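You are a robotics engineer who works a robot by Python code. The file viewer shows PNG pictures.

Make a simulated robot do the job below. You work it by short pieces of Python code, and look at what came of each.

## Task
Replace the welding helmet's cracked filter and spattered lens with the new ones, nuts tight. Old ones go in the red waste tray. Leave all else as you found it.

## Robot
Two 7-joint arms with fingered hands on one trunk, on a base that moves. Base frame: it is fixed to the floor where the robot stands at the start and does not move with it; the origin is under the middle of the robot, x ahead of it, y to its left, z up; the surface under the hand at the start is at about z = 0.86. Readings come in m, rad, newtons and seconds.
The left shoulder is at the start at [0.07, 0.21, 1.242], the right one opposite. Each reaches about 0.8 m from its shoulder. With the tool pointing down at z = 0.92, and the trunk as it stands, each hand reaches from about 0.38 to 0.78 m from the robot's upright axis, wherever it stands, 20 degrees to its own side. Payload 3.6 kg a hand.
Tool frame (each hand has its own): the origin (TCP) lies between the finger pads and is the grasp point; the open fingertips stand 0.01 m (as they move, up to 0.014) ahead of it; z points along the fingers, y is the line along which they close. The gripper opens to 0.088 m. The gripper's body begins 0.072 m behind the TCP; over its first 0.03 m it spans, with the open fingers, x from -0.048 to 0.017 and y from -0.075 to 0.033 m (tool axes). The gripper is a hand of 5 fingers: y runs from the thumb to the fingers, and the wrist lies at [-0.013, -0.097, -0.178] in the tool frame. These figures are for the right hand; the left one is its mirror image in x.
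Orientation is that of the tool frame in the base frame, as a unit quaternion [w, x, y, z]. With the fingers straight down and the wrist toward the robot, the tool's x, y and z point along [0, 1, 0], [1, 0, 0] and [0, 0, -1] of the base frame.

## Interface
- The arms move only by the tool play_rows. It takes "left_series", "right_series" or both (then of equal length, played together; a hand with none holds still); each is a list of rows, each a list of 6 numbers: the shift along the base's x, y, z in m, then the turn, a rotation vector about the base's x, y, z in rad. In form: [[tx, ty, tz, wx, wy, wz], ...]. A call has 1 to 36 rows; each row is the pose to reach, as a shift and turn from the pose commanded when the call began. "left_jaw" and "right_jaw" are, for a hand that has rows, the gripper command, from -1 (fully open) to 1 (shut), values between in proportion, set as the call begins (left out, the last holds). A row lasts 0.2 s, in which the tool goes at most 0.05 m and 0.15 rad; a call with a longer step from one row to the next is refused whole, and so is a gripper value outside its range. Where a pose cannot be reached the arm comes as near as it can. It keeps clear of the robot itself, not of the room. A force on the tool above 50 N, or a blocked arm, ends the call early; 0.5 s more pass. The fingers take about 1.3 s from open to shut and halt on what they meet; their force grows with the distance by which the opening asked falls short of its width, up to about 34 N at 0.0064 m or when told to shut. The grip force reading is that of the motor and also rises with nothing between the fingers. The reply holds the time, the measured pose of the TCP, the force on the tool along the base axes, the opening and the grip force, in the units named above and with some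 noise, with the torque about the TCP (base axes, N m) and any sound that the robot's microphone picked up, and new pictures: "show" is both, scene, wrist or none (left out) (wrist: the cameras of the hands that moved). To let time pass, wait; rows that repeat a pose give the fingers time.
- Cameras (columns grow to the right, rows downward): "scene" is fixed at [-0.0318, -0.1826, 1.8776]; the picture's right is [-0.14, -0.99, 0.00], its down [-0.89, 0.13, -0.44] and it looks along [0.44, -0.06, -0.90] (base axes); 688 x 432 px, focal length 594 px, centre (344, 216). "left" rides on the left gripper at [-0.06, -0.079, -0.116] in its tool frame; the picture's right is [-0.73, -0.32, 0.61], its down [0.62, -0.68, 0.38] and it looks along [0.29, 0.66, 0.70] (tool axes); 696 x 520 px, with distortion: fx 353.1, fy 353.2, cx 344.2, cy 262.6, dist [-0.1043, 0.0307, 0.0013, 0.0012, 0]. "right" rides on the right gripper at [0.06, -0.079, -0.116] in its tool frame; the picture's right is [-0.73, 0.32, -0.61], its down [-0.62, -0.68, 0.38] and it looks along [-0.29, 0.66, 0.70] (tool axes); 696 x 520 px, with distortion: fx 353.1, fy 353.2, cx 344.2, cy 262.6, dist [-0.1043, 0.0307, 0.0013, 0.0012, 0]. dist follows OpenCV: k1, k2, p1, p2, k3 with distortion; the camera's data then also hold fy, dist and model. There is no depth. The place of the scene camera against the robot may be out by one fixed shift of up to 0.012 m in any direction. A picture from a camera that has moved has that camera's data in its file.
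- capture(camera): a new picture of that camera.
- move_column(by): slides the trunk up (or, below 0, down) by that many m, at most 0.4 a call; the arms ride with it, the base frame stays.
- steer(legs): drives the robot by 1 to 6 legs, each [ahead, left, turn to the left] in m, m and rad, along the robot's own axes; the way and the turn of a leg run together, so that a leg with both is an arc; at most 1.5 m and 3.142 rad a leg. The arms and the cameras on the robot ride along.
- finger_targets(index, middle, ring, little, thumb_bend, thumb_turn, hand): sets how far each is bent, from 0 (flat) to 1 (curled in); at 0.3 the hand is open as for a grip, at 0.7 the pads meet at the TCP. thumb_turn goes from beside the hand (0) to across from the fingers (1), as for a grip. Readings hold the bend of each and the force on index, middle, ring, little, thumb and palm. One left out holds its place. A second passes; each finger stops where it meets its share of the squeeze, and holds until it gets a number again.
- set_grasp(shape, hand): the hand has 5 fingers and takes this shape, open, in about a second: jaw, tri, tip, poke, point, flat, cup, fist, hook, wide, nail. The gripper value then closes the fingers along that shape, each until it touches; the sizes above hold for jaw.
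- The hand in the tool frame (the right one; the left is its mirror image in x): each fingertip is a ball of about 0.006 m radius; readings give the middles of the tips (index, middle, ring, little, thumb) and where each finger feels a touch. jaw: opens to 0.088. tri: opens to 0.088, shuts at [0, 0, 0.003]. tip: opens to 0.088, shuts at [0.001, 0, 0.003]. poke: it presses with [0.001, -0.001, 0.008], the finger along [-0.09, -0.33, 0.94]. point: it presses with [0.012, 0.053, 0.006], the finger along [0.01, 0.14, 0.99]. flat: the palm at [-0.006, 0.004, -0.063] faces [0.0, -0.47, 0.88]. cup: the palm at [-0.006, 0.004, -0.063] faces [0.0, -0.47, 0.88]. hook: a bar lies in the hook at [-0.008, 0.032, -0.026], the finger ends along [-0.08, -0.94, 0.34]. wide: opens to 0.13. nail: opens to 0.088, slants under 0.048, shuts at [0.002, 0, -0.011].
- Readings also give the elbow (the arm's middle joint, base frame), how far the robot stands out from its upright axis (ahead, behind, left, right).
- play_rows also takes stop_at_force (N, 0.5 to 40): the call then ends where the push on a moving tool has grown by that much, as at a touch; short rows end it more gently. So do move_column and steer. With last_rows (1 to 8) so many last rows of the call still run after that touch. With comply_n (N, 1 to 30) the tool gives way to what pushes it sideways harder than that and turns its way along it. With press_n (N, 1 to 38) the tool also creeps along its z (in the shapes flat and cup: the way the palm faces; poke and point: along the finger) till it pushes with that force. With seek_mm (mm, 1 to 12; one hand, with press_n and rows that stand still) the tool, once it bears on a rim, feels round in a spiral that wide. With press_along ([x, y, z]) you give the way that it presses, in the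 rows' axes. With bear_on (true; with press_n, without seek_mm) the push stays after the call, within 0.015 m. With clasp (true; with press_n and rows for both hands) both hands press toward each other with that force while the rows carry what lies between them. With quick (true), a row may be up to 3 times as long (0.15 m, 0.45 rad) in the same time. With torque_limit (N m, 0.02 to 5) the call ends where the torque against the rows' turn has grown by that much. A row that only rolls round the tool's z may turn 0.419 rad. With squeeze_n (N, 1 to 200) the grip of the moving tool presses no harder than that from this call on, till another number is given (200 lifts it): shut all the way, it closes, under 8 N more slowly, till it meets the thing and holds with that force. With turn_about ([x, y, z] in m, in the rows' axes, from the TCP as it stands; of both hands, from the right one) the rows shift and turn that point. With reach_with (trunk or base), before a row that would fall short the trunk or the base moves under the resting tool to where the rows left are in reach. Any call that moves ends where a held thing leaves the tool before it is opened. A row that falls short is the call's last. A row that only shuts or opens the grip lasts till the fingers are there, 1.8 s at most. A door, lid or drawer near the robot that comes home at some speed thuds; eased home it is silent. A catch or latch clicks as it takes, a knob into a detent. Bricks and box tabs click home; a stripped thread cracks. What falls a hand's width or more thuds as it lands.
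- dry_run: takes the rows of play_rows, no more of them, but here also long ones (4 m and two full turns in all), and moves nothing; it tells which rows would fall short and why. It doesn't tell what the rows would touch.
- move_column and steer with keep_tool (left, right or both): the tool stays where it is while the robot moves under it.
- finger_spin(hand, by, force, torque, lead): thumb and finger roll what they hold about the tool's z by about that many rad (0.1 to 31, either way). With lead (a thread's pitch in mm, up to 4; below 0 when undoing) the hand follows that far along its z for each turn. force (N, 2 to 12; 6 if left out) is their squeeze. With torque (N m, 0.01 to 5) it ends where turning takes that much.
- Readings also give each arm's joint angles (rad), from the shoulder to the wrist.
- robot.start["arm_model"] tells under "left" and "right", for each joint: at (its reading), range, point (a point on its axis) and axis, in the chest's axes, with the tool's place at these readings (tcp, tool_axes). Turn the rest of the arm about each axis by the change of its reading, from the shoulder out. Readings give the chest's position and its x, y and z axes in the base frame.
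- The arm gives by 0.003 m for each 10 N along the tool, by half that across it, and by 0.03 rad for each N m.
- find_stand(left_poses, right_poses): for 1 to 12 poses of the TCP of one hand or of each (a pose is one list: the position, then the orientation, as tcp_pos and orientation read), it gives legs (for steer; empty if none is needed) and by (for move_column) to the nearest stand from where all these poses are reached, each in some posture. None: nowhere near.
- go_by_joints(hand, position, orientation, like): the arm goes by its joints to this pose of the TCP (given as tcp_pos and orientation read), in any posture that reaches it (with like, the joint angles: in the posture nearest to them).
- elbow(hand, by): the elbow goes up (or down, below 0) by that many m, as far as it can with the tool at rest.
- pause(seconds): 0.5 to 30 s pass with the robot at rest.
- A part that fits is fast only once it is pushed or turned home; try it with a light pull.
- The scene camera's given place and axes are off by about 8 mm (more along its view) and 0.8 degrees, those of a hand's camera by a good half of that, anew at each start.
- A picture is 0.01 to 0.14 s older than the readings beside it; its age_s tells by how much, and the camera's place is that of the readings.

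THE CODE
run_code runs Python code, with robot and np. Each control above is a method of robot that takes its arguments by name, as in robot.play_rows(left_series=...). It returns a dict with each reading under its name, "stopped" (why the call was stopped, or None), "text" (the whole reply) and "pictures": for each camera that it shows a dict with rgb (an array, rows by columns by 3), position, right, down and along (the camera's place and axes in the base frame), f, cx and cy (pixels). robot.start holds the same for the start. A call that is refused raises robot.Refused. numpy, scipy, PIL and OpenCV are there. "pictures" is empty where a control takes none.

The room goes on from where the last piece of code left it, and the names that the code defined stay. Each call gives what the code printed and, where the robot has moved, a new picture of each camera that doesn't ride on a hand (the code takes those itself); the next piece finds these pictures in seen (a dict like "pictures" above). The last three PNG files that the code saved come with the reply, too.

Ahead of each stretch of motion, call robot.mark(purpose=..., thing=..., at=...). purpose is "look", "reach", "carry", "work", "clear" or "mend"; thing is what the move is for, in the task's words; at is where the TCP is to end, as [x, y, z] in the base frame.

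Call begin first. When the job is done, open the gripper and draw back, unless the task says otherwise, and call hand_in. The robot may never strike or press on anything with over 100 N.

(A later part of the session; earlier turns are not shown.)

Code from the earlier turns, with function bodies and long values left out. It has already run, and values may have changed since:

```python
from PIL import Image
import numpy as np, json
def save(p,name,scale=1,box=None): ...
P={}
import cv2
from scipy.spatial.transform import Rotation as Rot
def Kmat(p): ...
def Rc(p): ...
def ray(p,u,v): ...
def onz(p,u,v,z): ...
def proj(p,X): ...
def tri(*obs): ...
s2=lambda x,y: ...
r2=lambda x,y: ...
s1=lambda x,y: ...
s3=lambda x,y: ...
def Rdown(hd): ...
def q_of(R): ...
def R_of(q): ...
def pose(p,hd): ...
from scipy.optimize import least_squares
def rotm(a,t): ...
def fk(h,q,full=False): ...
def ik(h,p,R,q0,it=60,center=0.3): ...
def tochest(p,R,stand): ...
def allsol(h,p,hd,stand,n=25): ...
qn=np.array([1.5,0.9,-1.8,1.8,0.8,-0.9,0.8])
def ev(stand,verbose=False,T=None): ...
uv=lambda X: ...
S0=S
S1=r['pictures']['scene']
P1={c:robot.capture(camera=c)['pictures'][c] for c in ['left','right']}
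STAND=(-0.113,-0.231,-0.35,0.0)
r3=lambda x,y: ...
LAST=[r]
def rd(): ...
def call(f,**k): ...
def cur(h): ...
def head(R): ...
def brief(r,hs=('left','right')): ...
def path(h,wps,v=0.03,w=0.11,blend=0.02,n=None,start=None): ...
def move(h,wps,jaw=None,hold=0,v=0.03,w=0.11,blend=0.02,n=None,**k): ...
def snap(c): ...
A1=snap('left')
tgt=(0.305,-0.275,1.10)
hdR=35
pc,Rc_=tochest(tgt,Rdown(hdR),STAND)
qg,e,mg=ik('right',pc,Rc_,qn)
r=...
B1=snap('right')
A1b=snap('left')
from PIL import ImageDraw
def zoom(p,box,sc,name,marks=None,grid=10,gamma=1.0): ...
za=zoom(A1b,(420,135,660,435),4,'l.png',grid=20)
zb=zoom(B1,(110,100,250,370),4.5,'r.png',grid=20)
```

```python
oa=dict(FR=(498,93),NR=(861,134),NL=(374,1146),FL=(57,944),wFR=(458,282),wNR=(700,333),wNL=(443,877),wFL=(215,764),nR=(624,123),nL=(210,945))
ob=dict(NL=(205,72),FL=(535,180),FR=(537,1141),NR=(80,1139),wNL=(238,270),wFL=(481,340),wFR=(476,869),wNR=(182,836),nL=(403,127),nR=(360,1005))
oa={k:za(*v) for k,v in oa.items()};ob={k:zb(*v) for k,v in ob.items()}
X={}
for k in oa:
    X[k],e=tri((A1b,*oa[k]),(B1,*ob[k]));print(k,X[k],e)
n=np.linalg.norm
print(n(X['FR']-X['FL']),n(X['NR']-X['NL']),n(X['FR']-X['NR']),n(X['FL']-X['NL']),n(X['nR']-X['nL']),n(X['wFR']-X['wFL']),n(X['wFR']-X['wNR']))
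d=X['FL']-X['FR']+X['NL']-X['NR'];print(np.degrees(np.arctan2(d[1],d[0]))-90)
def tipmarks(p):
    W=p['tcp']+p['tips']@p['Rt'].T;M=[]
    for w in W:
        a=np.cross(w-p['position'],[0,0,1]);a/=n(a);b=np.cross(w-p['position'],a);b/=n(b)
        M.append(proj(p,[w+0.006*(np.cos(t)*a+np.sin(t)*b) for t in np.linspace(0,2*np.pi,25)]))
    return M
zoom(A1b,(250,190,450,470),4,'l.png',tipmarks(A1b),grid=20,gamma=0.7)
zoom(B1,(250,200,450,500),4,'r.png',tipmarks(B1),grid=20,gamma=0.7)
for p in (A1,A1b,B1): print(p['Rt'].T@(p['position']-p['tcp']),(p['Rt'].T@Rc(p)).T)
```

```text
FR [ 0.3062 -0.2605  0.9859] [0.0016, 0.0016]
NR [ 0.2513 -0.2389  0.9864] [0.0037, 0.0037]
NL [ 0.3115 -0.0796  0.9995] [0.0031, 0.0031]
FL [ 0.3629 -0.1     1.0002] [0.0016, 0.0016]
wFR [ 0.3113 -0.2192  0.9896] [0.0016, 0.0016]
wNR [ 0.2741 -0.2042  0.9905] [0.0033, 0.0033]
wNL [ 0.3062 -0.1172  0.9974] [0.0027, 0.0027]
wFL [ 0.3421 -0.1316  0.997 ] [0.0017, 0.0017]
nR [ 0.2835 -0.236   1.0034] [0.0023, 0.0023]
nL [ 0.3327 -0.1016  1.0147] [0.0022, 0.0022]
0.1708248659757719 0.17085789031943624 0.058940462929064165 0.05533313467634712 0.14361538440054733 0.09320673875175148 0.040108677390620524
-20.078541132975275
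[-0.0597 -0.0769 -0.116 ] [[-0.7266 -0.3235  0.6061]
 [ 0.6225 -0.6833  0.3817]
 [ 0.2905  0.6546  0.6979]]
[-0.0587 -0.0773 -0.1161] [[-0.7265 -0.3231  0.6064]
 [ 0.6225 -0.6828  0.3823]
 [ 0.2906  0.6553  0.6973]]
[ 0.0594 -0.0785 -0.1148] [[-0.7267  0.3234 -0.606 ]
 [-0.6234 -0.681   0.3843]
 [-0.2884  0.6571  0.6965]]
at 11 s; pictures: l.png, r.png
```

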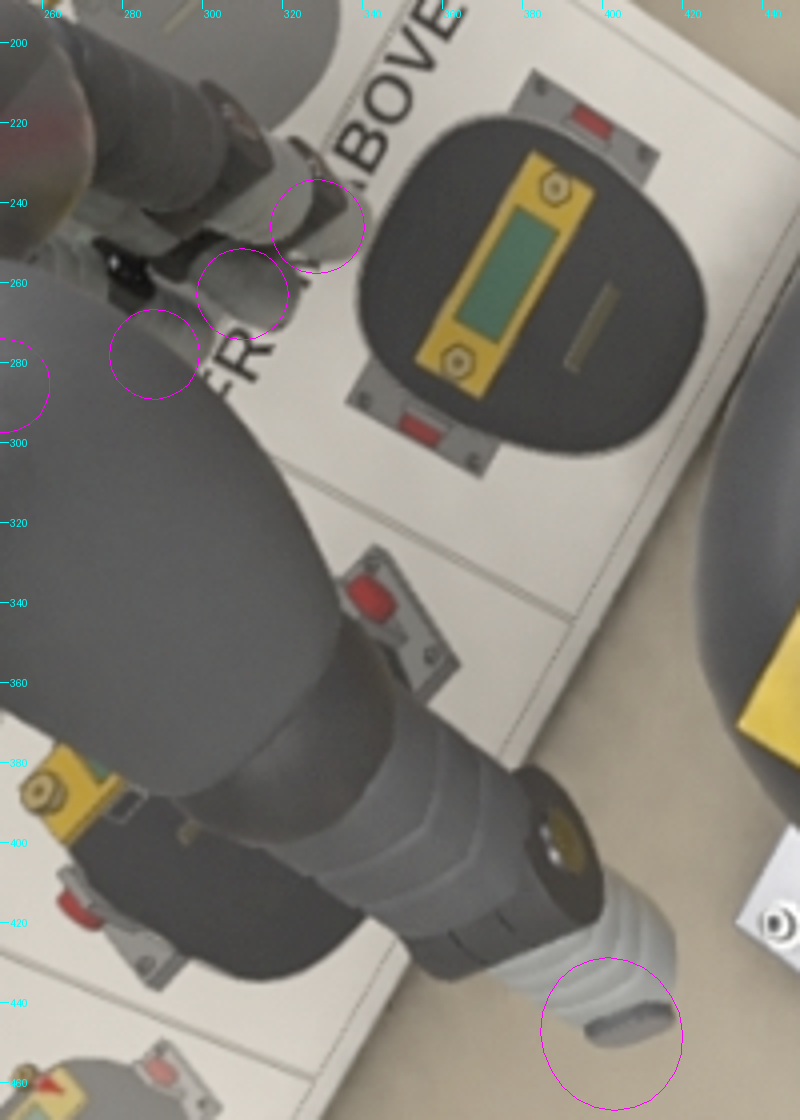

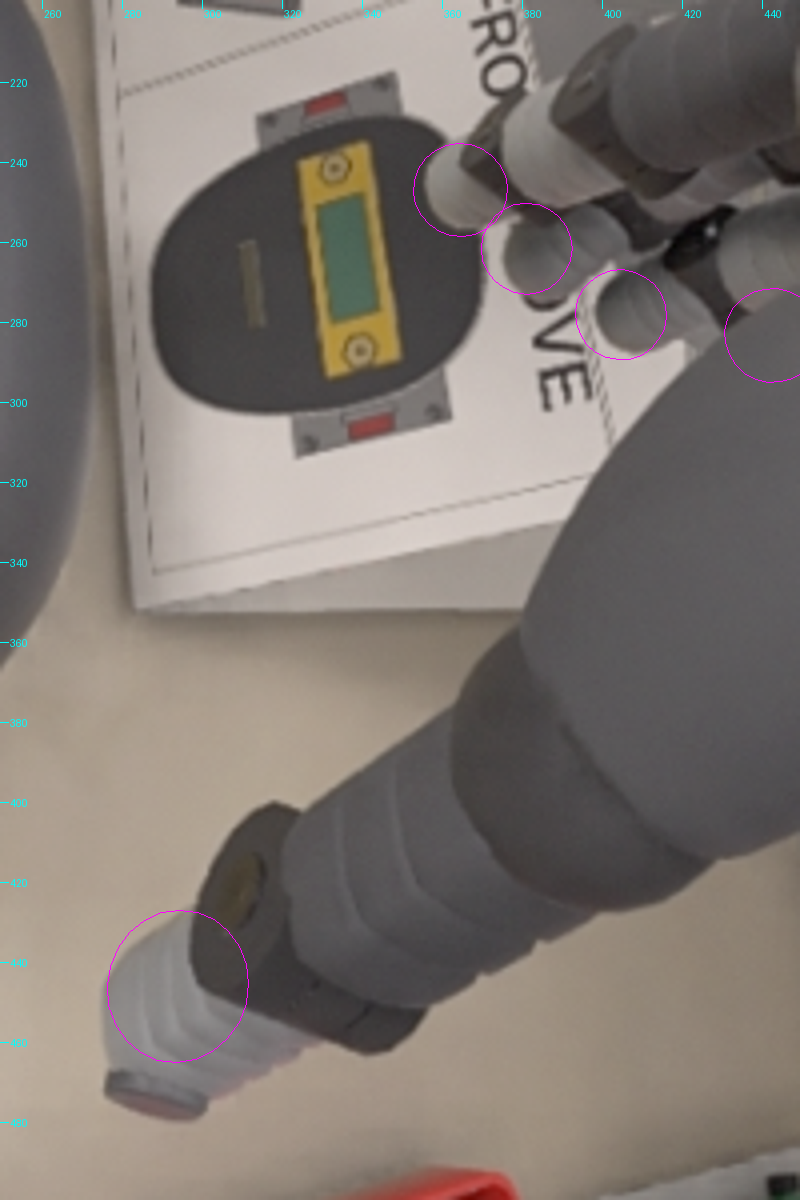

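```python
r=robot.capture(camera='left');print(r.keys());print(r['text'])
for c in ['left','right']:
    for i in range(5):
        r=robot.capture(camera=c);p=r['pictures'][c]
        print(c,p['position'],p['along'],r.get(c+'_tcp_pos'),r.get('time'))
```

```text
dict_keys(['stopped', 'text', 'taken', 'pictures'])
taken
left [ 0.263  -0.0805  1.2155] [ 0.6434 -0.3184 -0.6962] None None
left [ 0.263  -0.0805  1.2155] [ 0.6434 -0.3184 -0.6962] None None
left [ 0.263  -0.0805  1.2155] [ 0.6434 -0.3184 -0.6962] None None
left [ 0.263  -0.0805  1.2155] [ 0.6434 -0.3184 -0.6962] None None
left [ 0.263  -0.0805  1.2155] [ 0.6434 -0.3184 -0.6962] None None
right [ 0.2067 -0.2702  1.2152] [ 0.7044  0.1416 -0.6956] None None
right [ 0.2067 -0.2702  1.2152] [ 0.7044  0.1416 -0.6956] None None
right [ 0.2067 -0.2702  1.2152] [ 0.7044  0.1416 -0.6956] None None
right [ 0.2067 -0.2702  1.2152] [ 0.7044  0.1416 -0.6956] None None
right [ 0.2067 -0.2702  1.2152] [ 0.7044  0.1416 -0.6956] None None
at 11 s; pictures: none, as the robot has not moved
```

```python
L0,L1,R0,R1=P['left'],P1['left'],P['right'],P1['right']
S2=seen['scene']
# card corners: BR, TR, BL, TL
BR,e1=tri((L1,822/1.5,626/1.5),(A1,739/1.6,369/1.6),(R0,82/1.5,311/1.5),(B1,454/1.6,564/1.6))
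TR,e2=tri((L1,619/1.5,229/1.5),(A1,375/1.6,124/1.6))
BL,e3=tri((L1,398/1.5,664/1.5),(L0,608/1.5,686/1.5),(B1,427/1.6,138/1.6))
print(BR,e1,TR,e2,BL,e3)
ex=(BR-BL);W=n(ex);ex/=W;ey=TR-BR;ey-=ex*(ey@ex);H=n(ey);ey/=H;print(W,H,ex,ey)
def rect(p,O,ex,ey,W,H,res):
    xs=np.arange(0,W,res);ys=np.arange(0,H,res)
    G=O+xs[None,:,None]*ex+ys[:,None,None]*ey
    c=(G.reshape(-1,3)-p['position'])@Rc(p)
    uv_=proj(p,G.reshape(-1,3)).astype(np.float32);bad=(c[:,2]<0.02)|(np.hypot(c[:,0],c[:,1])>1.6*c[:,2]);uv_[bad]=-100
    uv_=uv_.reshape(len(ys),len(xs),2)
    return cv2.remap(np.asarray(p['rgb']).astype(np.uint8),uv_[...,0],uv_[...,1],cv2.INTER_CUBIC),uv_
O=BL+ey*(H+0.01)-ex*0.01
VW=dict(S=S2,S0=S0,L0=L0,L1=L1,A1=A1,A1b=A1b,R0=R0,B1=B1)
RC={k:rect(p,O,ex,-ey,W+0.02,H+0.02,0.001) for k,p in VW.items()}
ims=[RC[k][0] for k in VW]
Image.fromarray(np.vstack([np.hstack(ims[i:i+2]) for i in range(0,8,2)])).save('c.png')
```

```text
[ 0.4184 -0.2745  0.865 ] [0.0047, 0.0012, 0.0027, 0.0041] [ 0.5543 -0.3309  1.121 ] [0.0025, 0.0025] [0.5769 0.1213 0.8578] [0.002, 0.0023, 0.0034]
0.42646532046879426 0.29518674158560926 [-0.3718 -0.9282  0.0169] [ 0.4683 -0.1718  0.8667]
at 11 s; pictures: c.png
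```

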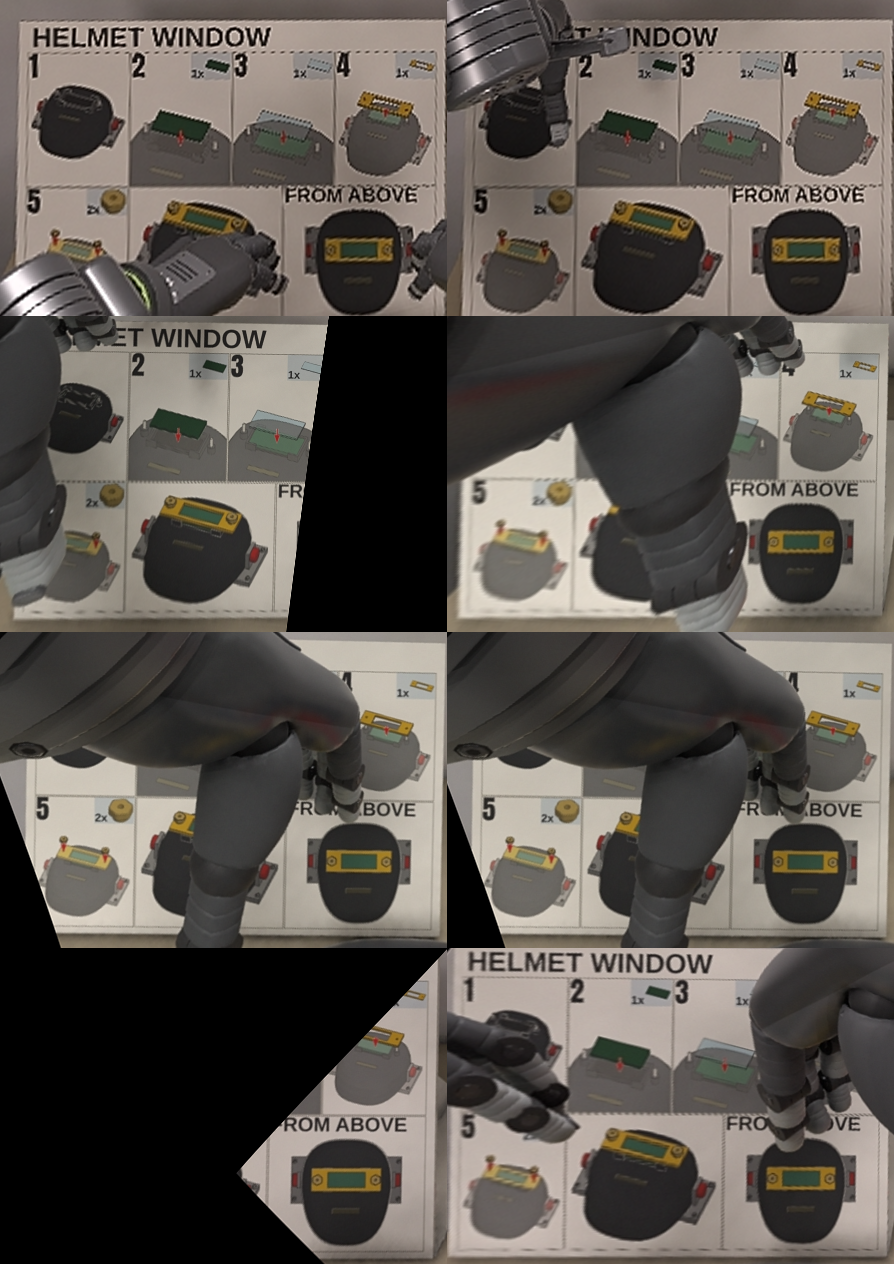

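```python
G_={k:cv2.GaussianBlur(cv2.cvtColor(RC[k][0],cv2.COLOR_RGB2GRAY).astype(np.float32),(0,0),1.0) for k in RC}
def match(T,I,x,y,hw,sr):
    x0,y0=max(0,x-hw-sr),max(0,y-hw-sr);Wn=I[y0:y+hw+sr+1,x0:x+hw+sr+1]
    if Wn.shape[0]<=T.shape[0]+2 or Wn.shape[1]<=T.shape[1]+2: return None
    m=cv2.matchTemplate(Wn,T,cv2.TM_CCOEFF_NORMED);j,i=np.unravel_index(m.argmax(),m.shape)
    if not(0<i<m.shape[1]-1 and 0<j<m.shape[0]-1):return None
    dx=0.5*(m[j,i-1]-m[j,i+1])/(m[j,i-1]-2*m[j,i]+m[j,i+1]);dy=0.5*(m[j-1,i]-m[j+1,i])/(m[j-1,i]-2*m[j,i]+m[j+1,i])
    return x0+i+hw+dx,y0+j+hw+dy,m[j,i]
def lookup(uv_,x,y): return tuple(float(cv2.getRectSubPix(np.ascontiguousarray(uv_[...,k]),(1,1),(float(x),float(y)))[0,0]) for k in (0,1))
feats=[(138,66),(240,66),(344,66),(33,66),(33,198),(112,200),(216,66),(420,66),(180,135),(283,137),(385,108),(336,250),(388,250),(362,281),(310,250),(414,250),(176,216),(237,232),(263,262),(55,245),(97,256),(300,196),(340,196),(400,196),(120,38),(200,38),(255,38),(118,127),(418,145),(190,252),(198,74),(400,74),(148,130),(213,146)]
OBS=[] # (view,name,u,v)
hw=11
for fi,(x,y) in enumerate(feats):
    ref='S' if (y<180 or (y<215 and x<130)) else 'S0'
    T=G_[ref][y-hw:y+hw+1,x-hw:x+hw+1];got=[('S0',lookup(RC[ref][1],x,y))]
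    for k in ['L0','L1','A1b','R0','B1']:
        m=match(T,G_[k],x,y,hw,38)
        if m and m[2]>0.85 and abs(m[0]-x)<24 and -34<m[1]-y<-4:
            got.append((k,lookup(RC[k][1],m[0],m[1])))
    if len(got)>=3:
        for k,q in got:OBS.append((k,'c%d'%fi,*q))
    print(fi,[g[0] for g in got],end='; ')
for k in oa: OBS+= [('A1b',k,*oa[k]),('B1',k,*ob[k])]
for k,q in dict(FL=(254,177),FR=(892,313),NR=(845,512),NL=(192,372),nL=(265,262),nR=(815,378)).items(): OBS.append(('S0',k,*s1(*q)[1:]))
for nm,a,b in [('fA',(550,123),(714,118)),('fB',(654,300),(836,338)),('fC',(316,510),(292,408)),('fD',(193,303),(165,155)),('lA',(714,416),(916,484)),('lB',(820,598),(1044,712)),('lC',(510,860),(525,850)),('lD',(385,648),(385,580)),('bD',(110,298),(76,178)),('bC',(476,924),(482,946)),('bB',(815,632),(1050,785))]:
    OBS+=[('R0',nm,*r2(*a)[1:]),('R1',nm,*r3(*b)[1:])]
VW['R1']=R1
zc=zoom(A1b,(380,15,510,125),8,'a.png',grid=10)
zd=zoom(B1,(370,470,490,520),8,'b.png',grid=10)
ze=zoom(S1,(455,145,565,235),9,'c.png',grid=10)
```

```text
0 ['S0', 'L0', 'B1']; 1 ['S0', 'L0', 'B1']; 2 ['S0', 'R0']; 3 ['S0', 'B1']; 4 ['S0', 'L1', 'A1b', 'B1']; 5 ['S0', 'L0', 'L1', 'A1b']; 6 ['S0', 'L0', 'B1']; 7 ['S0', 'L1', 'A1b']; 8 ['S0', 'L0', 'B1']; 9 ['S0', 'L0', 'B1']; 10 ['S0', 'L1', 'A1b']; 11 ['S0', 'L0', 'L1', 'A1b', 'R0', 'B1']; 12 ['S0', 'L1', 'A1b', 'R0', 'B1']; 13 ['S0', 'L1', 'A1b', 'R0', 'B1']; 14 ['S0', 'L0', 'A1b', 'R0', 'B1']; 15 ['S0', 'L1', 'A1b', 'R0', 'B1']; 16 ['S0', 'L0', 'A1b', 'B1']; 17 ['S0', 'L0', 'B1']; 18 ['S0', 'L0', 'A1b', 'B1']; 19 ['S0', 'L1', 'B1']; 20 ['S0', 'L0', 'L1', 'A1b', 'B1']; 21 ['S0', 'L1', 'B1']; 22 ['S0', 'L1', 'R0']; 23 ['S0', 'L1', 'A1b', 'R0', 'B1']; 24 ['S0', 'B1']; 25 ['S0', 'L0', 'B1']; 26 ['S0', 'L0', 'B1']; 27 ['S0', 'L0', 'B1']; 28 ['S0', 'L1', 'A1b',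 'R0']; 29 ['S0', 'L0', 'B1']; 30 ['S0', 'L0', 'B1']; 31 ['S0', 'L1', 'A1b', 'R0']; 32 ['S0', 'L0', 'B1']; 33 ['S0', 'L0', 'B1'];
at 11 s; pictures: a.png, b.png, c.png
```

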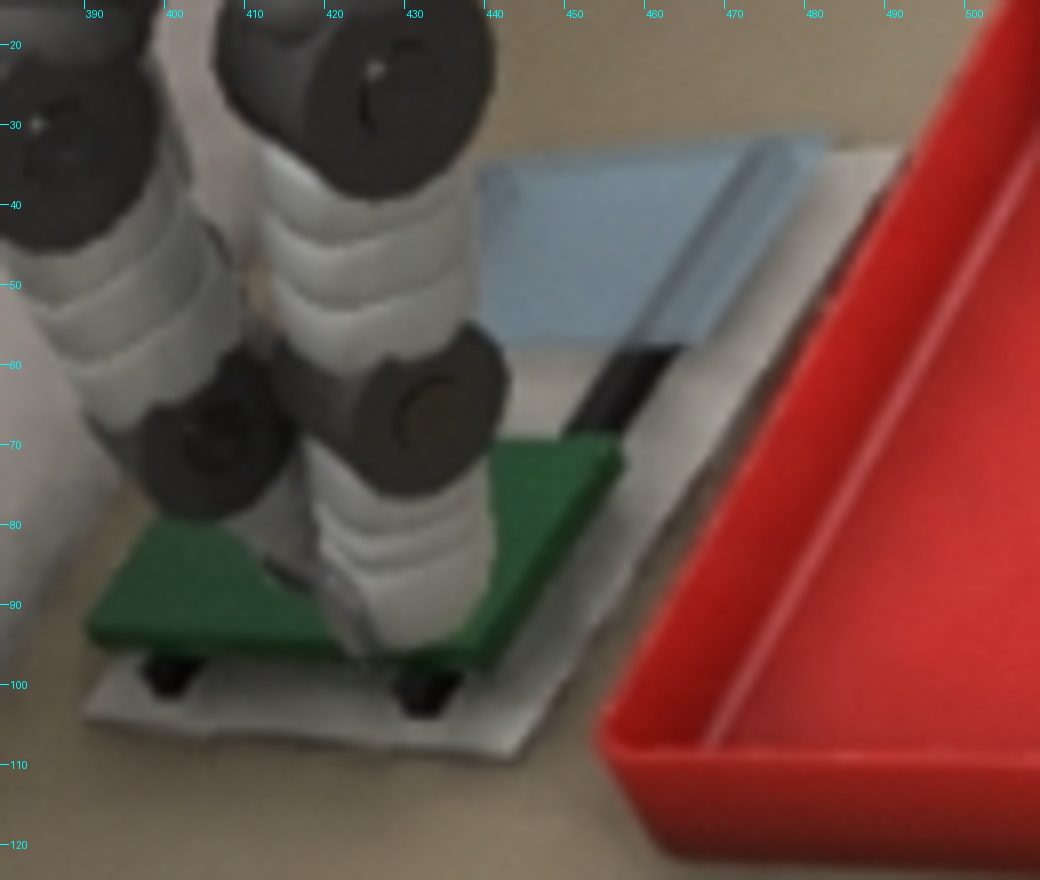

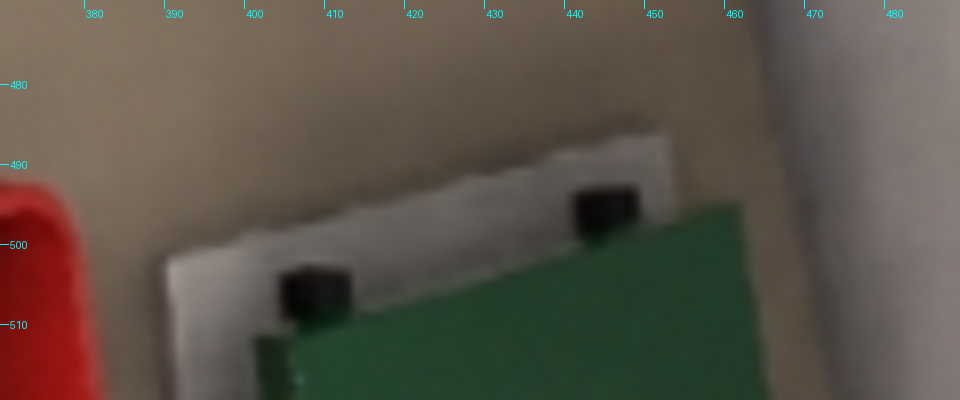

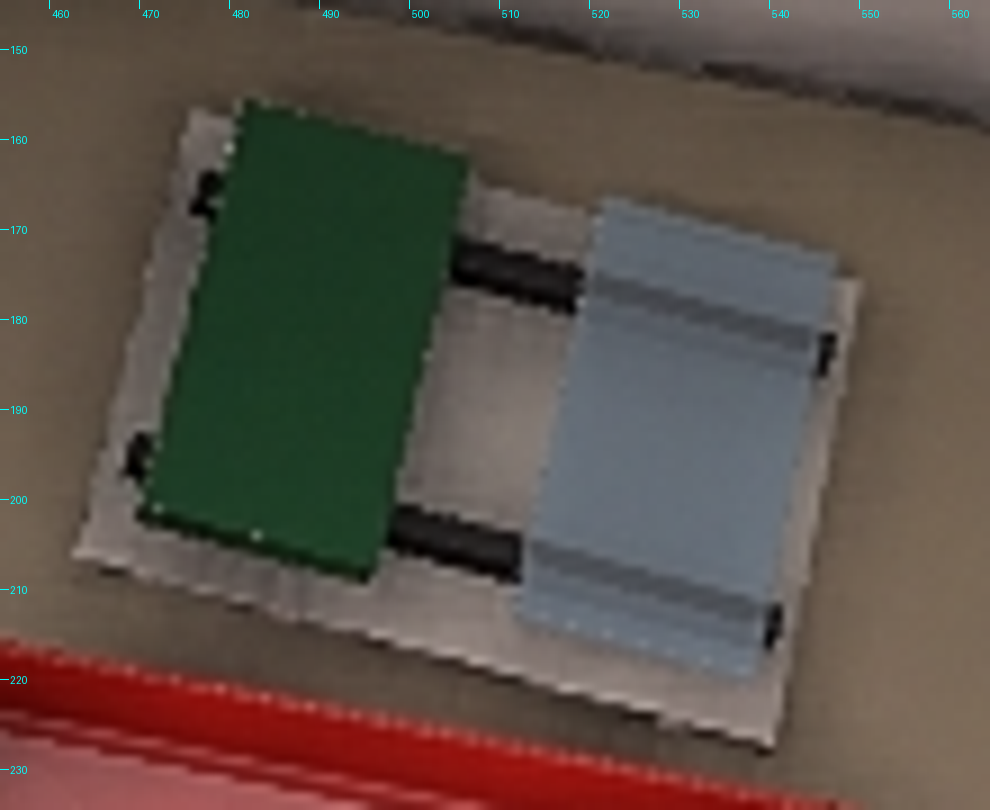

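```python
for nm,q in dict(fA=(86,624),fD=(482,648),fC=(618,438),lC=(833,131),bD=(517,757),bA=(82,716)).items():OBS.append(('A1b',nm,*zc(*q)))
for nm,q in dict(fA=(740,203),bD=(166,259),bA=(668,132),fD=(288,335)).items():OBS.append(('B1',nm,*zd(*q)))
for nm,q in dict(fA=(244,96),fB=(470,157),fC=(374,568),fD=(143,505),lA=(600,195),lB=(838,258),lC=(752,675),lD=(513,612),bA=(190,107),bB=(863,281),bC=(773,747),bD=(73,555)).items():OBS.append(('S0',nm,*ze(*q)))
CAMOF=lambda k:{'S':'scene','L':'left','A':'left','R':'right','B':'right'}[k[0]]
CAL={c:np.zeros(6) for c in ['scene','left','right']}
def corr(p,c):
    x=CAL[c] if isinstance(c,str) else c
    R=Rc(p);R=Rot.from_matrix(R).as_matrix();q=dict(p);q['position']=p['position']+R@x[:3];Rn=R@Rot.from_rotvec(x[3:]).as_matrix()
    q['right'],q['down'],q['along']=Rn.T;return q
def bundle(OBS,flat=(),sp=0.0003,sr=0.0005,verbose=True,extra=None):
    names=sorted({o[1] for o in OBS});views=sorted({o[0] for o in OBS});ni={k:i for i,k in enumerate(names)}
    X0=np.array([tri(*[(corr(VW[o[0]],CAMOF(o[0])),o[2],o[3]) for o in OBS if o[1]==k])[0] for k in names])
    byv={v:(np.array([ni[o[1]] for o in OBS if o[0]==v]),np.array([o[2:4] for o in OBS if o[0]==v])) for v in views}
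    cams=['scene','left','right'];nv=len(views)
    def un(x): return {c:x[6*i:6*i+6] for i,c in enumerate(cams)},x[18:18+6*nv].reshape(nv,6),x[18+6*nv:].reshape(-1,3)
    def res(x,raw=False):
        C,D,Xs=un(x);out=[]
        for j,v in enumerate(views):
            p=corr(VW[v],C[CAMOF(v)]+D[j]);idx,uvs=byv[v];e=(proj(p,Xs[idx])-uvs)
            out.append(e if raw else e.ravel()/0.4)
        if raw:return out
        out+=[C['scene'][:3]/0.008,C['scene'][3:]/0.012]
        for c in cams[1:]:out+=[C[c][:3]/0.004,C[c][3:]/0.007]
        out+=[D[:,:3].ravel()/sp,D[:,3:].ravel()/sr]
        for grp in flat:
            z=np.array([Xs[ni[k]][2] for k in grp]);out.append((z-z.mean())/0.0002)
        if extra: out.append(extra(C,{k:Xs[ni[k]] for k in names}))
        return np.concatenate(out)
    s=least_squares(res,np.r_[np.concatenate([CAL[c] for c in cams]),np.zeros(6*nv),X0.ravel()],loss='soft_l1',f_scale=2.0,x_scale=0.001,max_nfev=40)
    C,D,Xs=un(s.x);cov=np.linalg.inv(s.jac.T@s.jac);sd=np.sqrt(np.diag(cov))
    if verbose:
        for v,e,d in zip(views,res(s.x,True),D):print(v,len(e),'med',np.median(n(e,axis=1)).round(2),'max',n(e,axis=1).max().round(1),names[byv[v][0][n(e,axis=1).argmax()]],(d*1000).round(1))
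        for i,c in enumerate(cams):print(c,(C[c]*1000).round(1),'sd',(sd[6*i:6*i+6]*1000).round(1))
    return C,{k:Xs[ni[k]] for k in names},{k:sd[18+6*nv:].reshape(-1,3)[ni[k]] for k in names}
FLAT=[['FR','NR','NL','FL','wFR','wNR','wNL','wFL'],['fA','fB','fC','fD'],['lA','lB','lC','lD'],['bA','bB','bC','bD']]
C,X,SD=bundle(OBS,FLAT)
for k in X:
    if k[0]!='c':print(k,X[k],(SD[k]*1000).round(1))
CAL.update(C)
zoom(corr(A1b,'left'),(250,190,450,470),4,'l.png',tipmarks(corr(A1b,'left')),grid=20,gamma=0.7)
zoom(corr(B1,'right'),(250,200,450,500),4,'r.png',tipmarks(corr(B1,'right')),grid=20,gamma=0.7)
```

```text
A1b 31 med 0.27 max 5.9 c11 [-0.1  0.   0.1  0.  -0.4  0. ]
B1 39 med 0.16 max 2.7 c11 [ 0.3 -0.2 -0.2  0.4  0.   0.2]
L0 19 med 0.12 max 8.5 c11 [-0.3  0.2 -0.2 -0.2  0.   0.3]
L1 15 med 0.2 max 2.0 c11 [ 0.3 -0.2  0.1  0.2  0.4 -0.3]
R0 20 med 0.24 max 18.9 c31 [-0.2  0.3  0.3 -0.5  0.1 -0.2]
R1 11 med 0.22 max 0.4 lD [-0.1 -0.  -0.1  0.1 -0.1 -0. ]
S0 49 med 0.2 max 2.2 c11 [ 0.  0.  0.  0. -0.  0.]
scene [ 0.9  5.7  0.2 19.4 -2.1  1.4] sd [2.  2.9 3.1 2.6 1.8 1.3]
left [ -3.8   1.4 -11.1  -1.6   7.8 -10.7] sd [2.  1.5 2.4 1.6 1.5 1.2]
right [-2.5  2.4  5.1  2.1  4.1 -3. ] sd [2.1 1.5 2.4 1.7 1.7 1. ]
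FL [ 0.3667 -0.0969  0.9906] [0.5 0.6 3.3]
FR [ 0.3031 -0.2609  0.9905] [0.6 0.6 3.3]
NL [ 0.3124 -0.0758  0.9905] [0.5 0.6 3.3]
NR [ 0.2488 -0.24    0.9906] [0.6 0.6 3.3]
bA [ 0.5736 -0.5391  0.8647] [1.2 1.  3.4]
bB [ 0.5074 -0.6727  0.8647] [1.2 1.  3.4]
bC [ 0.4002 -0.6201  0.8647] [1.  0.8 3.4]
bD [ 0.4662 -0.4859  0.8646] [0.9 0.8 3.4]
fA [ 0.5639 -0.5449  0.8817] [1.1 0.9 3.4]
fB [ 0.5419 -0.5894  0.8816] [1.1 0.9 3.4]
fC [ 0.4454 -0.5421  0.8817] [0.9 0.8 3.4]
fD [ 0.4675 -0.4976  0.8816] [0.9 0.8 3.4]
lA [ 0.5304 -0.6177  0.8774] [1.2 0.9 3.4]
lB [ 0.5076 -0.663   0.8774] [1.2 1.  3.4]
lC [ 0.4108 -0.6155  0.8774] [1.  0.8 3.4]
lD [ 0.4332 -0.5704  0.8774] [1.  0.8 3.4]
nL [ 0.3348 -0.0991  1.0061] [0.6 0.6 3.4]
nR [ 0.2809 -0.2374  1.0067] [0.6 0.6 3.3]
wFL [ 0.3434 -0.131   0.9905] [0.6 0.6 3.3]
wFR [ 0.3092 -0.2207  0.9906] [0.6 0.6 3.3]
wNL [ 0.3062 -0.1161  0.9905] [0.6 0.6 3.3]
wNR [ 0.2719 -0.2059  0.9907] [0.6 0.6 3.3]
at 11 s; pictures: l.png, r.png
```

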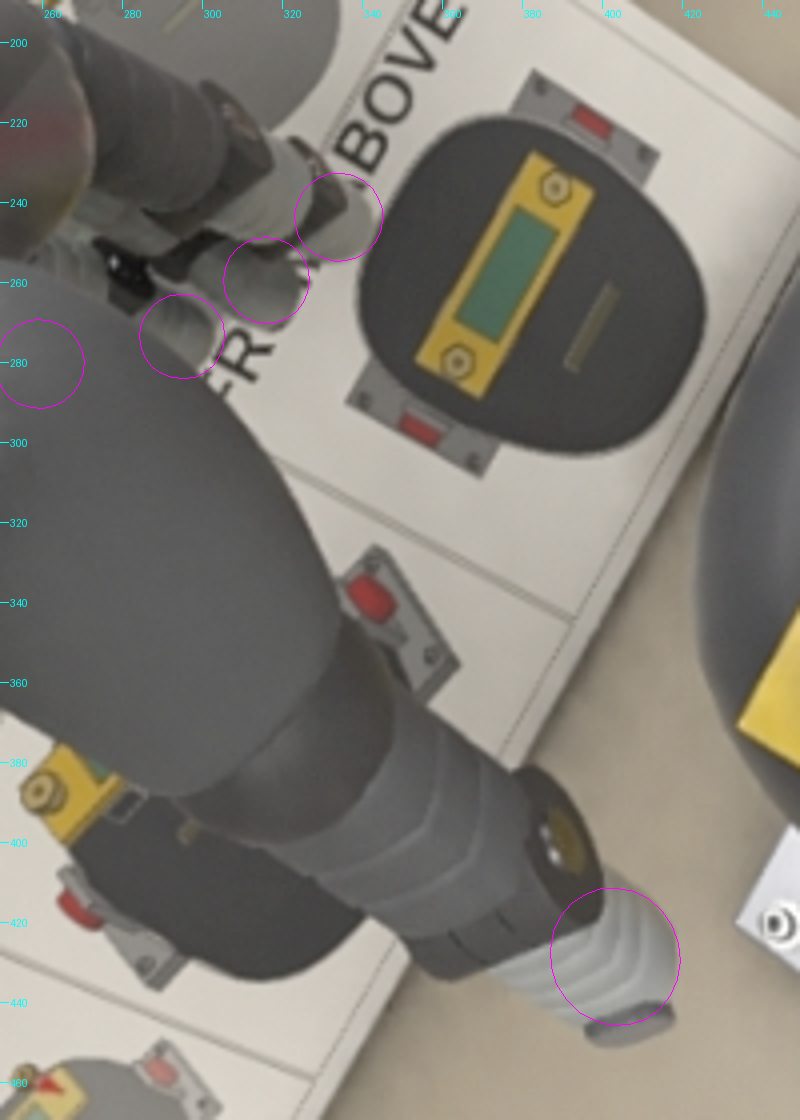

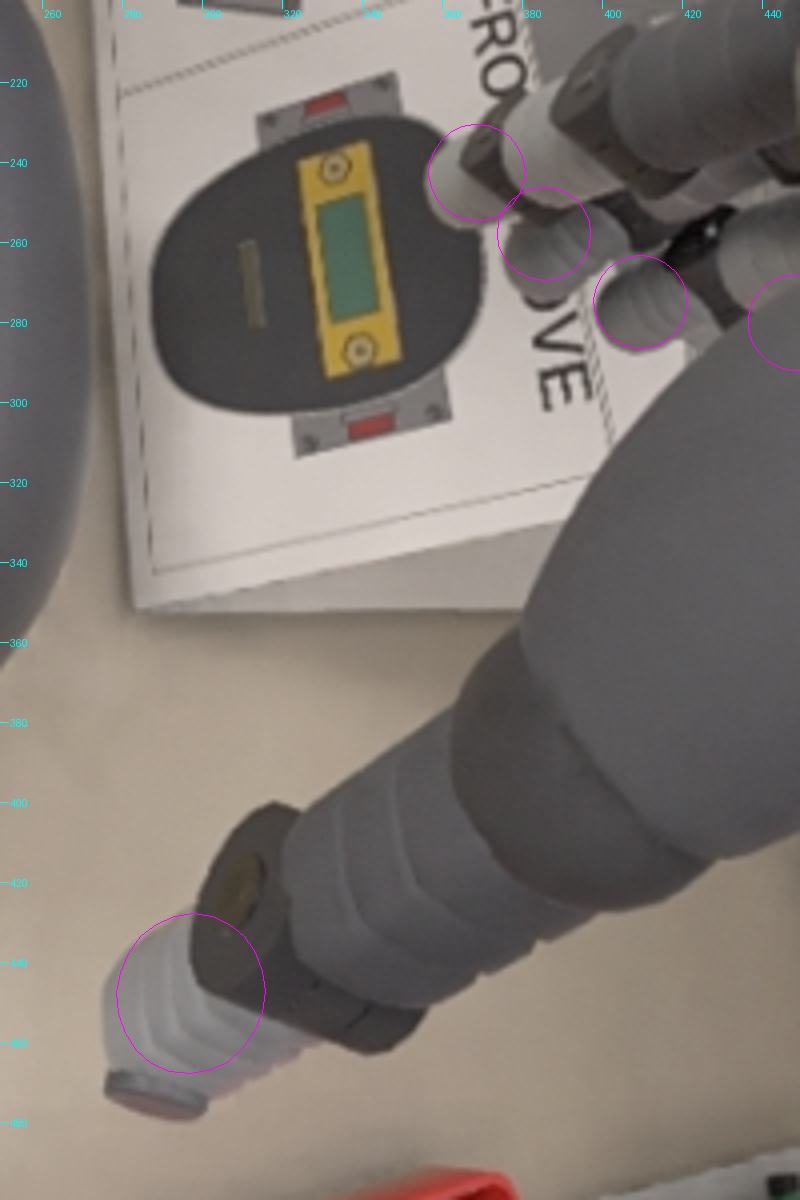

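```python
OBS=[o for o in OBS if not (o[1] in ('c11','c31'))]
cA,cB=corr(A1b,'left'),corr(B1,'right')
for p,zf,c,pts in [(cA,za,X['nL'],[(215,858),(288,897),(295,990),(222,1036),(147,1000),(137,912)]),(cB,zb,X['nR'],[(463,1008),(412,920),(312,915),(256,1000),(303,1095),(412,1097)])]:
    Q=np.array([onz(p,*zf(*q),1.0055) for q in pts]);d=Q-Q.mean(0)
    print(Q.mean(0),n(d,axis=1),np.degrees(np.arctan2(d[:,1],d[:,0])).round(0))
robot.mark(purpose='reach',thing='left nut',at=[0.335,-0.099,1.002])
r=call(robot.set_grasp,shape='tip',hand='left')
print(r['text'])
```

```text
[ 0.334  -0.0989  1.0055] [0.0137 0.0133 0.013  0.0129 0.0134 0.0137] [ -82. -137.  161.  101.   44.  -16.]
[ 0.281  -0.2374  1.0055] [0.0132 0.0134 0.0131 0.0128 0.0135 0.0134] [ -20.   41.   98.  159. -141.  -82.]
time: 12.2
left_tcp_pos: [0.3576, -0.1025, 1.0994]
left_orientation: [0.002, 0.94, 0.342, -0.001]
left_force: [0.3, 0.3, 0.3]
left_wrist_torque: [0.01, -0.01, -0.01]
left_gripper_width: 0.0861
left_gripper_force: 0.0
left_shape: tip
left_bend: [0.31, 0.9, 0.92, 0.93, 0.33, 0.97]
left_finger forces: [0.0, 0.0, 0.0, 0.0, 0.1, 0.1]
left_fingertips: [[0.0004, 0.0485, 0.0024], [0.0067, -0.003, -0.0357], [0.0211, -0.0061, -0.0417], [0.031, -0.008, -0.0463], [0.0001, -0.0501, 0.0014]]
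left_joint angles: [1.805, 0.986, -1.73, 2.087, 1.539, -0.908, 0.269]
left_elbow: [0.1409, 0.2239, 1.2851]
right_tcp_pos: [0.3051, -0.2739, 1.1006]
right_orientation: [-0.001, 0.461, 0.887, 0.002]
right_force: [0.0, -0.4, 0.3]
right_wrist_torque: [0.02, 0.0, -0.02]
right_gripper_width: 0.0878
right_gripper_force: 0.1
right_shape: jaw
right_bend: [0.3, 0.3, 0.3, 0.3, 0.3, 0.97]
right_finger forces: [0.0, 0.1, 0.0, 0.0, 0.1, 0.0]
right_fingertips: [[0.0045, 0.0495, 0.0021], [-0.0083, 0.0508, 0.0032], [-0.0233, 0.0496, -0.0004], [-0.0354, 0.0483, -0.0164], [-0.0006, -0.0497, 0.0008]]
right_joint angles: [2.011, 0.744, -1.899, 2.321, 1.196, -0.99, 1.141]
right_elbow: [0.1825, -0.6224, 1.337]
trunk travel left (down, up): [-0.778, 0.162]
robot x, y, heading: [-0.1146, -0.2249, 0.007]
stands out: [0.527, 0.267, 0.517, 0.467]
chest position: [-0.1119, -0.2274, 1.2419]
chest axes: [[1.0, 0.0064, -0.0026], [-0.0064, 1.0, -0.0003], [0.0026, 0.0003, 1.0]]
at 12 s; pictures: scene
```

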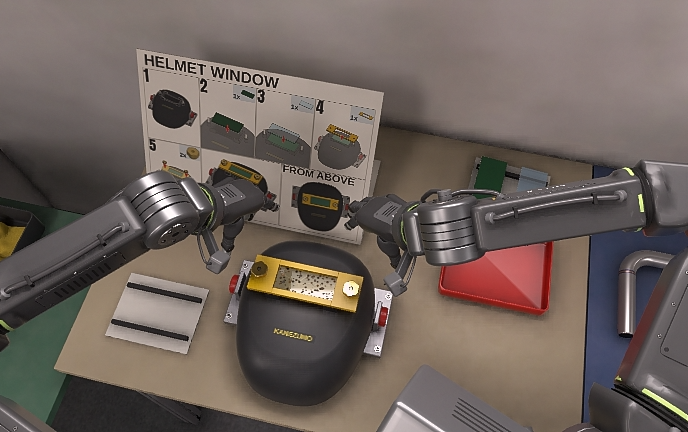

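```python
MOUNT={'left':np.array([-0.06,-0.079,-0.116]),'right':np.array([0.06,-0.079,-0.116])}
def snap(c):
    p=robot.capture(camera=c)['pictures'][c]
    if c!='scene':
        p['tcp'],p['Rt']=cur(c);p['tips']=np.array(rd()[c+'_fingertips'])
        p['tcpc']=p['position']-p['Rt']@MOUNT[c]
        print('  cam-tcp minus reading (mm)',((p['tcpc']-p['tcp'])*1000).round(1))
    return p
NL=np.array([0.3345,-0.099]);NR=np.array([0.281,-0.2374])
r=move('left',[((*NL,1.05),-50),((*NL,1.028),-50)],jaw=0.0,v=0.02,hold=1)
print(r['left_fingertips'])
A2=snap('left');VW['A2']=A2
c=corr(A2,'left')
circ=lambda C,r:np.array([C+r*np.array([np.cos(t),np.sin(t),0]) for t in np.linspace(0,2*np.pi,37)])
fr=lambda:np.array([X[k] for k in ['FL','FR','NR','NL','FL']])
def dense(Q,m=12): return np.vstack([np.linspace(a,b,m) for a,b in zip(Q[:-1],Q[1:])])
za2=zoom(c,(280,60,600,450),3,'l.png',tipmarks(c)+[proj(c,circ(X['nL'],0.0133)),proj(c,X['nL']),proj(c,X['nR']),proj(c,dense(fr()))],grid=20,gamma=0.8)
```

```text
t 14.8 stopped: None {}
  left [ 0.3377 -0.0985  1.0277] hd -49.9 z [-0.001  0.002 -1.   ] F [-0.2, -0.4, -0.4] T [0.01, -0.03, -0.02] w 0.0437 g 0.0 ff [0.1, 0.0, 0.0, 0.0, 0.1, 0.0] q [ 1.68  1.02 -1.83  2.17  1.3  -0.79  0.38]
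[[0.0001, 0.0287, 0.0033], [0.0071, -0.0021, -0.0399], [0.0218, -0.0056, -0.0469], [0.0316, -0.0077, -0.052], [-0.0001, -0.0285, 0.0021]]
  cam-tcp minus reading (mm) [ 1.1 -1.3 -1.3]
at 15 s; pictures: scene, l.png
```

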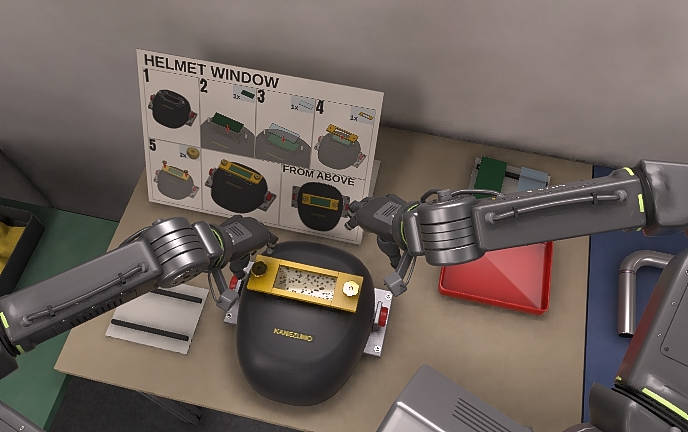

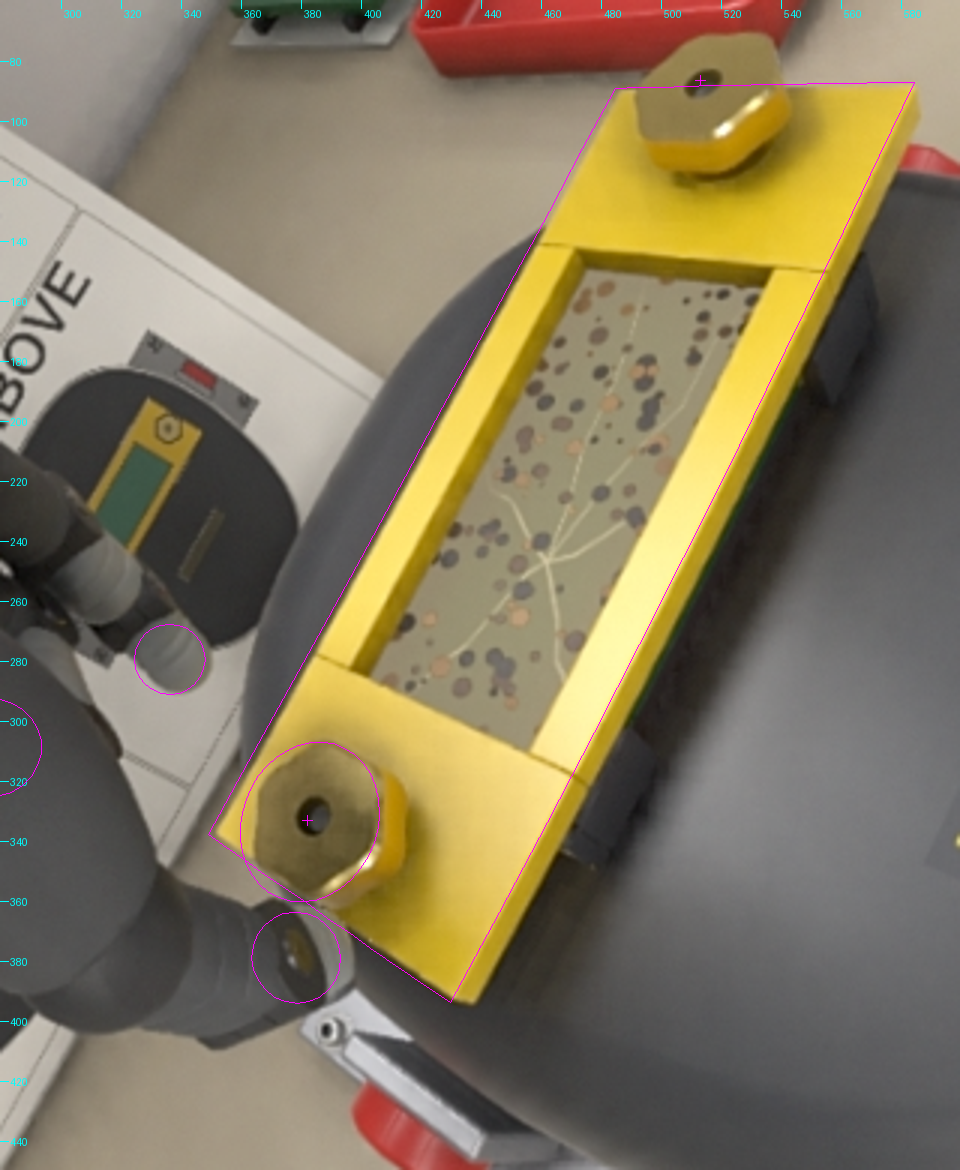

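```python
for k,q in dict(FL=(216,831),NL=(456,999),FR=(618,91),NR=(914,88),wFR=(583,249),wNR=(773,267),wNL=(529,750),wFL=(352,670),nL=(314,816),nR=(703,83)).items():OBS.append(('A2',k,*za2(*q)))
def add_card(key):
    cp=np.array([X[k] for k in X if k[0]=='c' and k not in('c11','c31')]);m=cp.mean(0);nn=np.linalg.svd(cp-m)[2][2]
    e1=np.cross([0,0,1],nn);e1/=n(e1);e2=np.cross(nn,e1)
    p=corr(VW[key],CAMOF(key));got=[]
    for k in X:
        if k[0]!='c' or k in('c11','c31'):continue
        refs=[o for o in OBS if o[1]==k and o[0]!='S0' and o[0]!=key]
        if not refs:continue
        u=proj(p,X[k])[0]
        if not(10<u[0]<686 and 10<u[1]<510):continue
        best=None
        for o in refs:
            q=corr(VW[o[0]],CAMOF(o[0]));oo,d=ray(q,o[2],o[3]);Xr=oo+d*((X[k]-oo)@nn)/(d@nn)
            T=rect(q,Xr-0.011*(e1+e2),e1,e2,0.0225,0.0225,0.001)[0];I,uv_=rect(p,X[k]-0.019*(e1+e2),e1,e2,0.0385,0.0385,0.001)
            g=lambda a:cv2.GaussianBlur(cv2.cvtColor(a,cv2.COLOR_RGB2GRAY).astype(np.float32),(0,0),0.8)
            mm=match(g(T),g(I),19,19,11,8)
            if mm and mm[2]>0.93 and (best is None or mm[2]>best[0]):best=(mm[2],lookup(uv_,mm[0],mm[1]))
        if best:OBS.append((key,k,*best[1]));got.append(k)
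    print(key,got)
add_card('A2')
C,X,SD=bundle(OBS,FLAT,sp=0.0007,sr=0.0015);CAL.update(C)
for k in ['FL','FR','NL','NR','nL','nR']:print(k,X[k],(SD[k]*1000).round(1))
c=corr(A2,'left');q=onz(c,*za2(314,816),X['nL'][2]);print('nut by this view',q,'minus cam tcp',q-A2['tcpc'],'minus reading',q-A2['tcp'])
```

```text
A2 ['c10', 'c12', 'c13', 'c15', 'c19', 'c20', 'c23', 'c26', 'c28', 'c7']
A1b 29 med 0.2 max 0.7 wNL [ 0.4 -0.1  0.5  0.2 -0.8 -0.5]
A2 20 med 0.19 max 2.4 wFR [-1.1  0.1 -1.3  0.1 -0.5 -0.5]
B1 38 med 0.17 max 0.8 wFR [ 0.1 -0.1 -0.   1.  -0.1 -0.2]
L0 18 med 0.14 max 2.7 c14 [-0.1  0.1  0.1 -0.3  0.3  1.9]
L1 13 med 0.08 max 0.9 c13 [ 0.6 -0.1  0.2 -0.1  1.2 -1. ]
R0 18 med 0.19 max 0.7 fC [-0.2  0.1  0.3 -0.7  0.3  0.2]
R1 11 med 0.21 max 0.4 lD [ 0.   0.1 -0.2 -0.1  0.  -0. ]
S0 47 med 0.21 max 1.3 c29 [ 0.   0.1 -0.   0.2 -0.   0. ]
scene [ 2.3  7.7 -0.1 21.  -2.9  1.5] sd [2.4 3.2 3.4 3.1 2.6 2.5]
left [ -3.1   1.  -11.6  -1.8   6.1  -9.4] sd [2.1 1.6 2.5 2.1 2.  2. ]
right [-2.5  3.2  4.5  2.7  4.9 -2.5] sd [2.2 1.7 2.5 2.4 2.2 1.8]
FL [ 0.3663 -0.0976  0.9903] [0.9 0.9 3.4]
FR [ 0.3027 -0.2616  0.9902] [1.  1.  3.4]
NL [ 0.3121 -0.0763  0.9901] [0.9 0.9 3.4]
NR [ 0.2486 -0.2406  0.9902] [1.1 1.  3.4]
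nL [ 0.3343 -0.0997  1.0062] [0.9 0.9 3.4]
nR [ 0.2804 -0.238   1.0066] [1.  1.  3.4]
nut by this view [ 0.3332 -0.1002  1.0062] minus cam tcp [-0.0056 -0.0004 -0.0202] minus reading [-0.0045 -0.0017 -0.0215]
at 15 s; pictures: none, as the robot has not moved
```

```python
p,R=cur('left')
r=move('left',[(p+[-0.0045,-0.0007,-0.008],None),(p+[-0.005,-0.0007,-0.0225],None)],jaw=0.15,v=0.008,blend=0.004,hold=1,stop_at_force=5)
A3=snap('left');VW['A3']=A3
c=corr(A3,'left')
za3=zoom(c,(280,240,440,420),6,'l.png',tipmarks(c)+[proj(c,circ(X['nL'],0.0133)),proj(c,X['nL']),proj(c,dense(fr()))],grid=20,gamma=0.8)
```

```text
t 16.5 stopped: None {}
  left [ 0.3319 -0.0989  1.0068] hd -49.9 z [-0.001  0.002 -1.   ] F [-1.1, -0.2, 0.1] T [0.0, 0.03, 0.01] w 0.0367 g 0.0 ff [0.1, 0.0, 0.1, 0.1, 0.0, 0.0] q [ 1.63  1.02 -1.84  2.18  1.21 -0.76  0.42]
  cam-tcp minus reading (mm) [ 0.3 -0.5 -0.2]
at 17 s; pictures: scene, l.png
```

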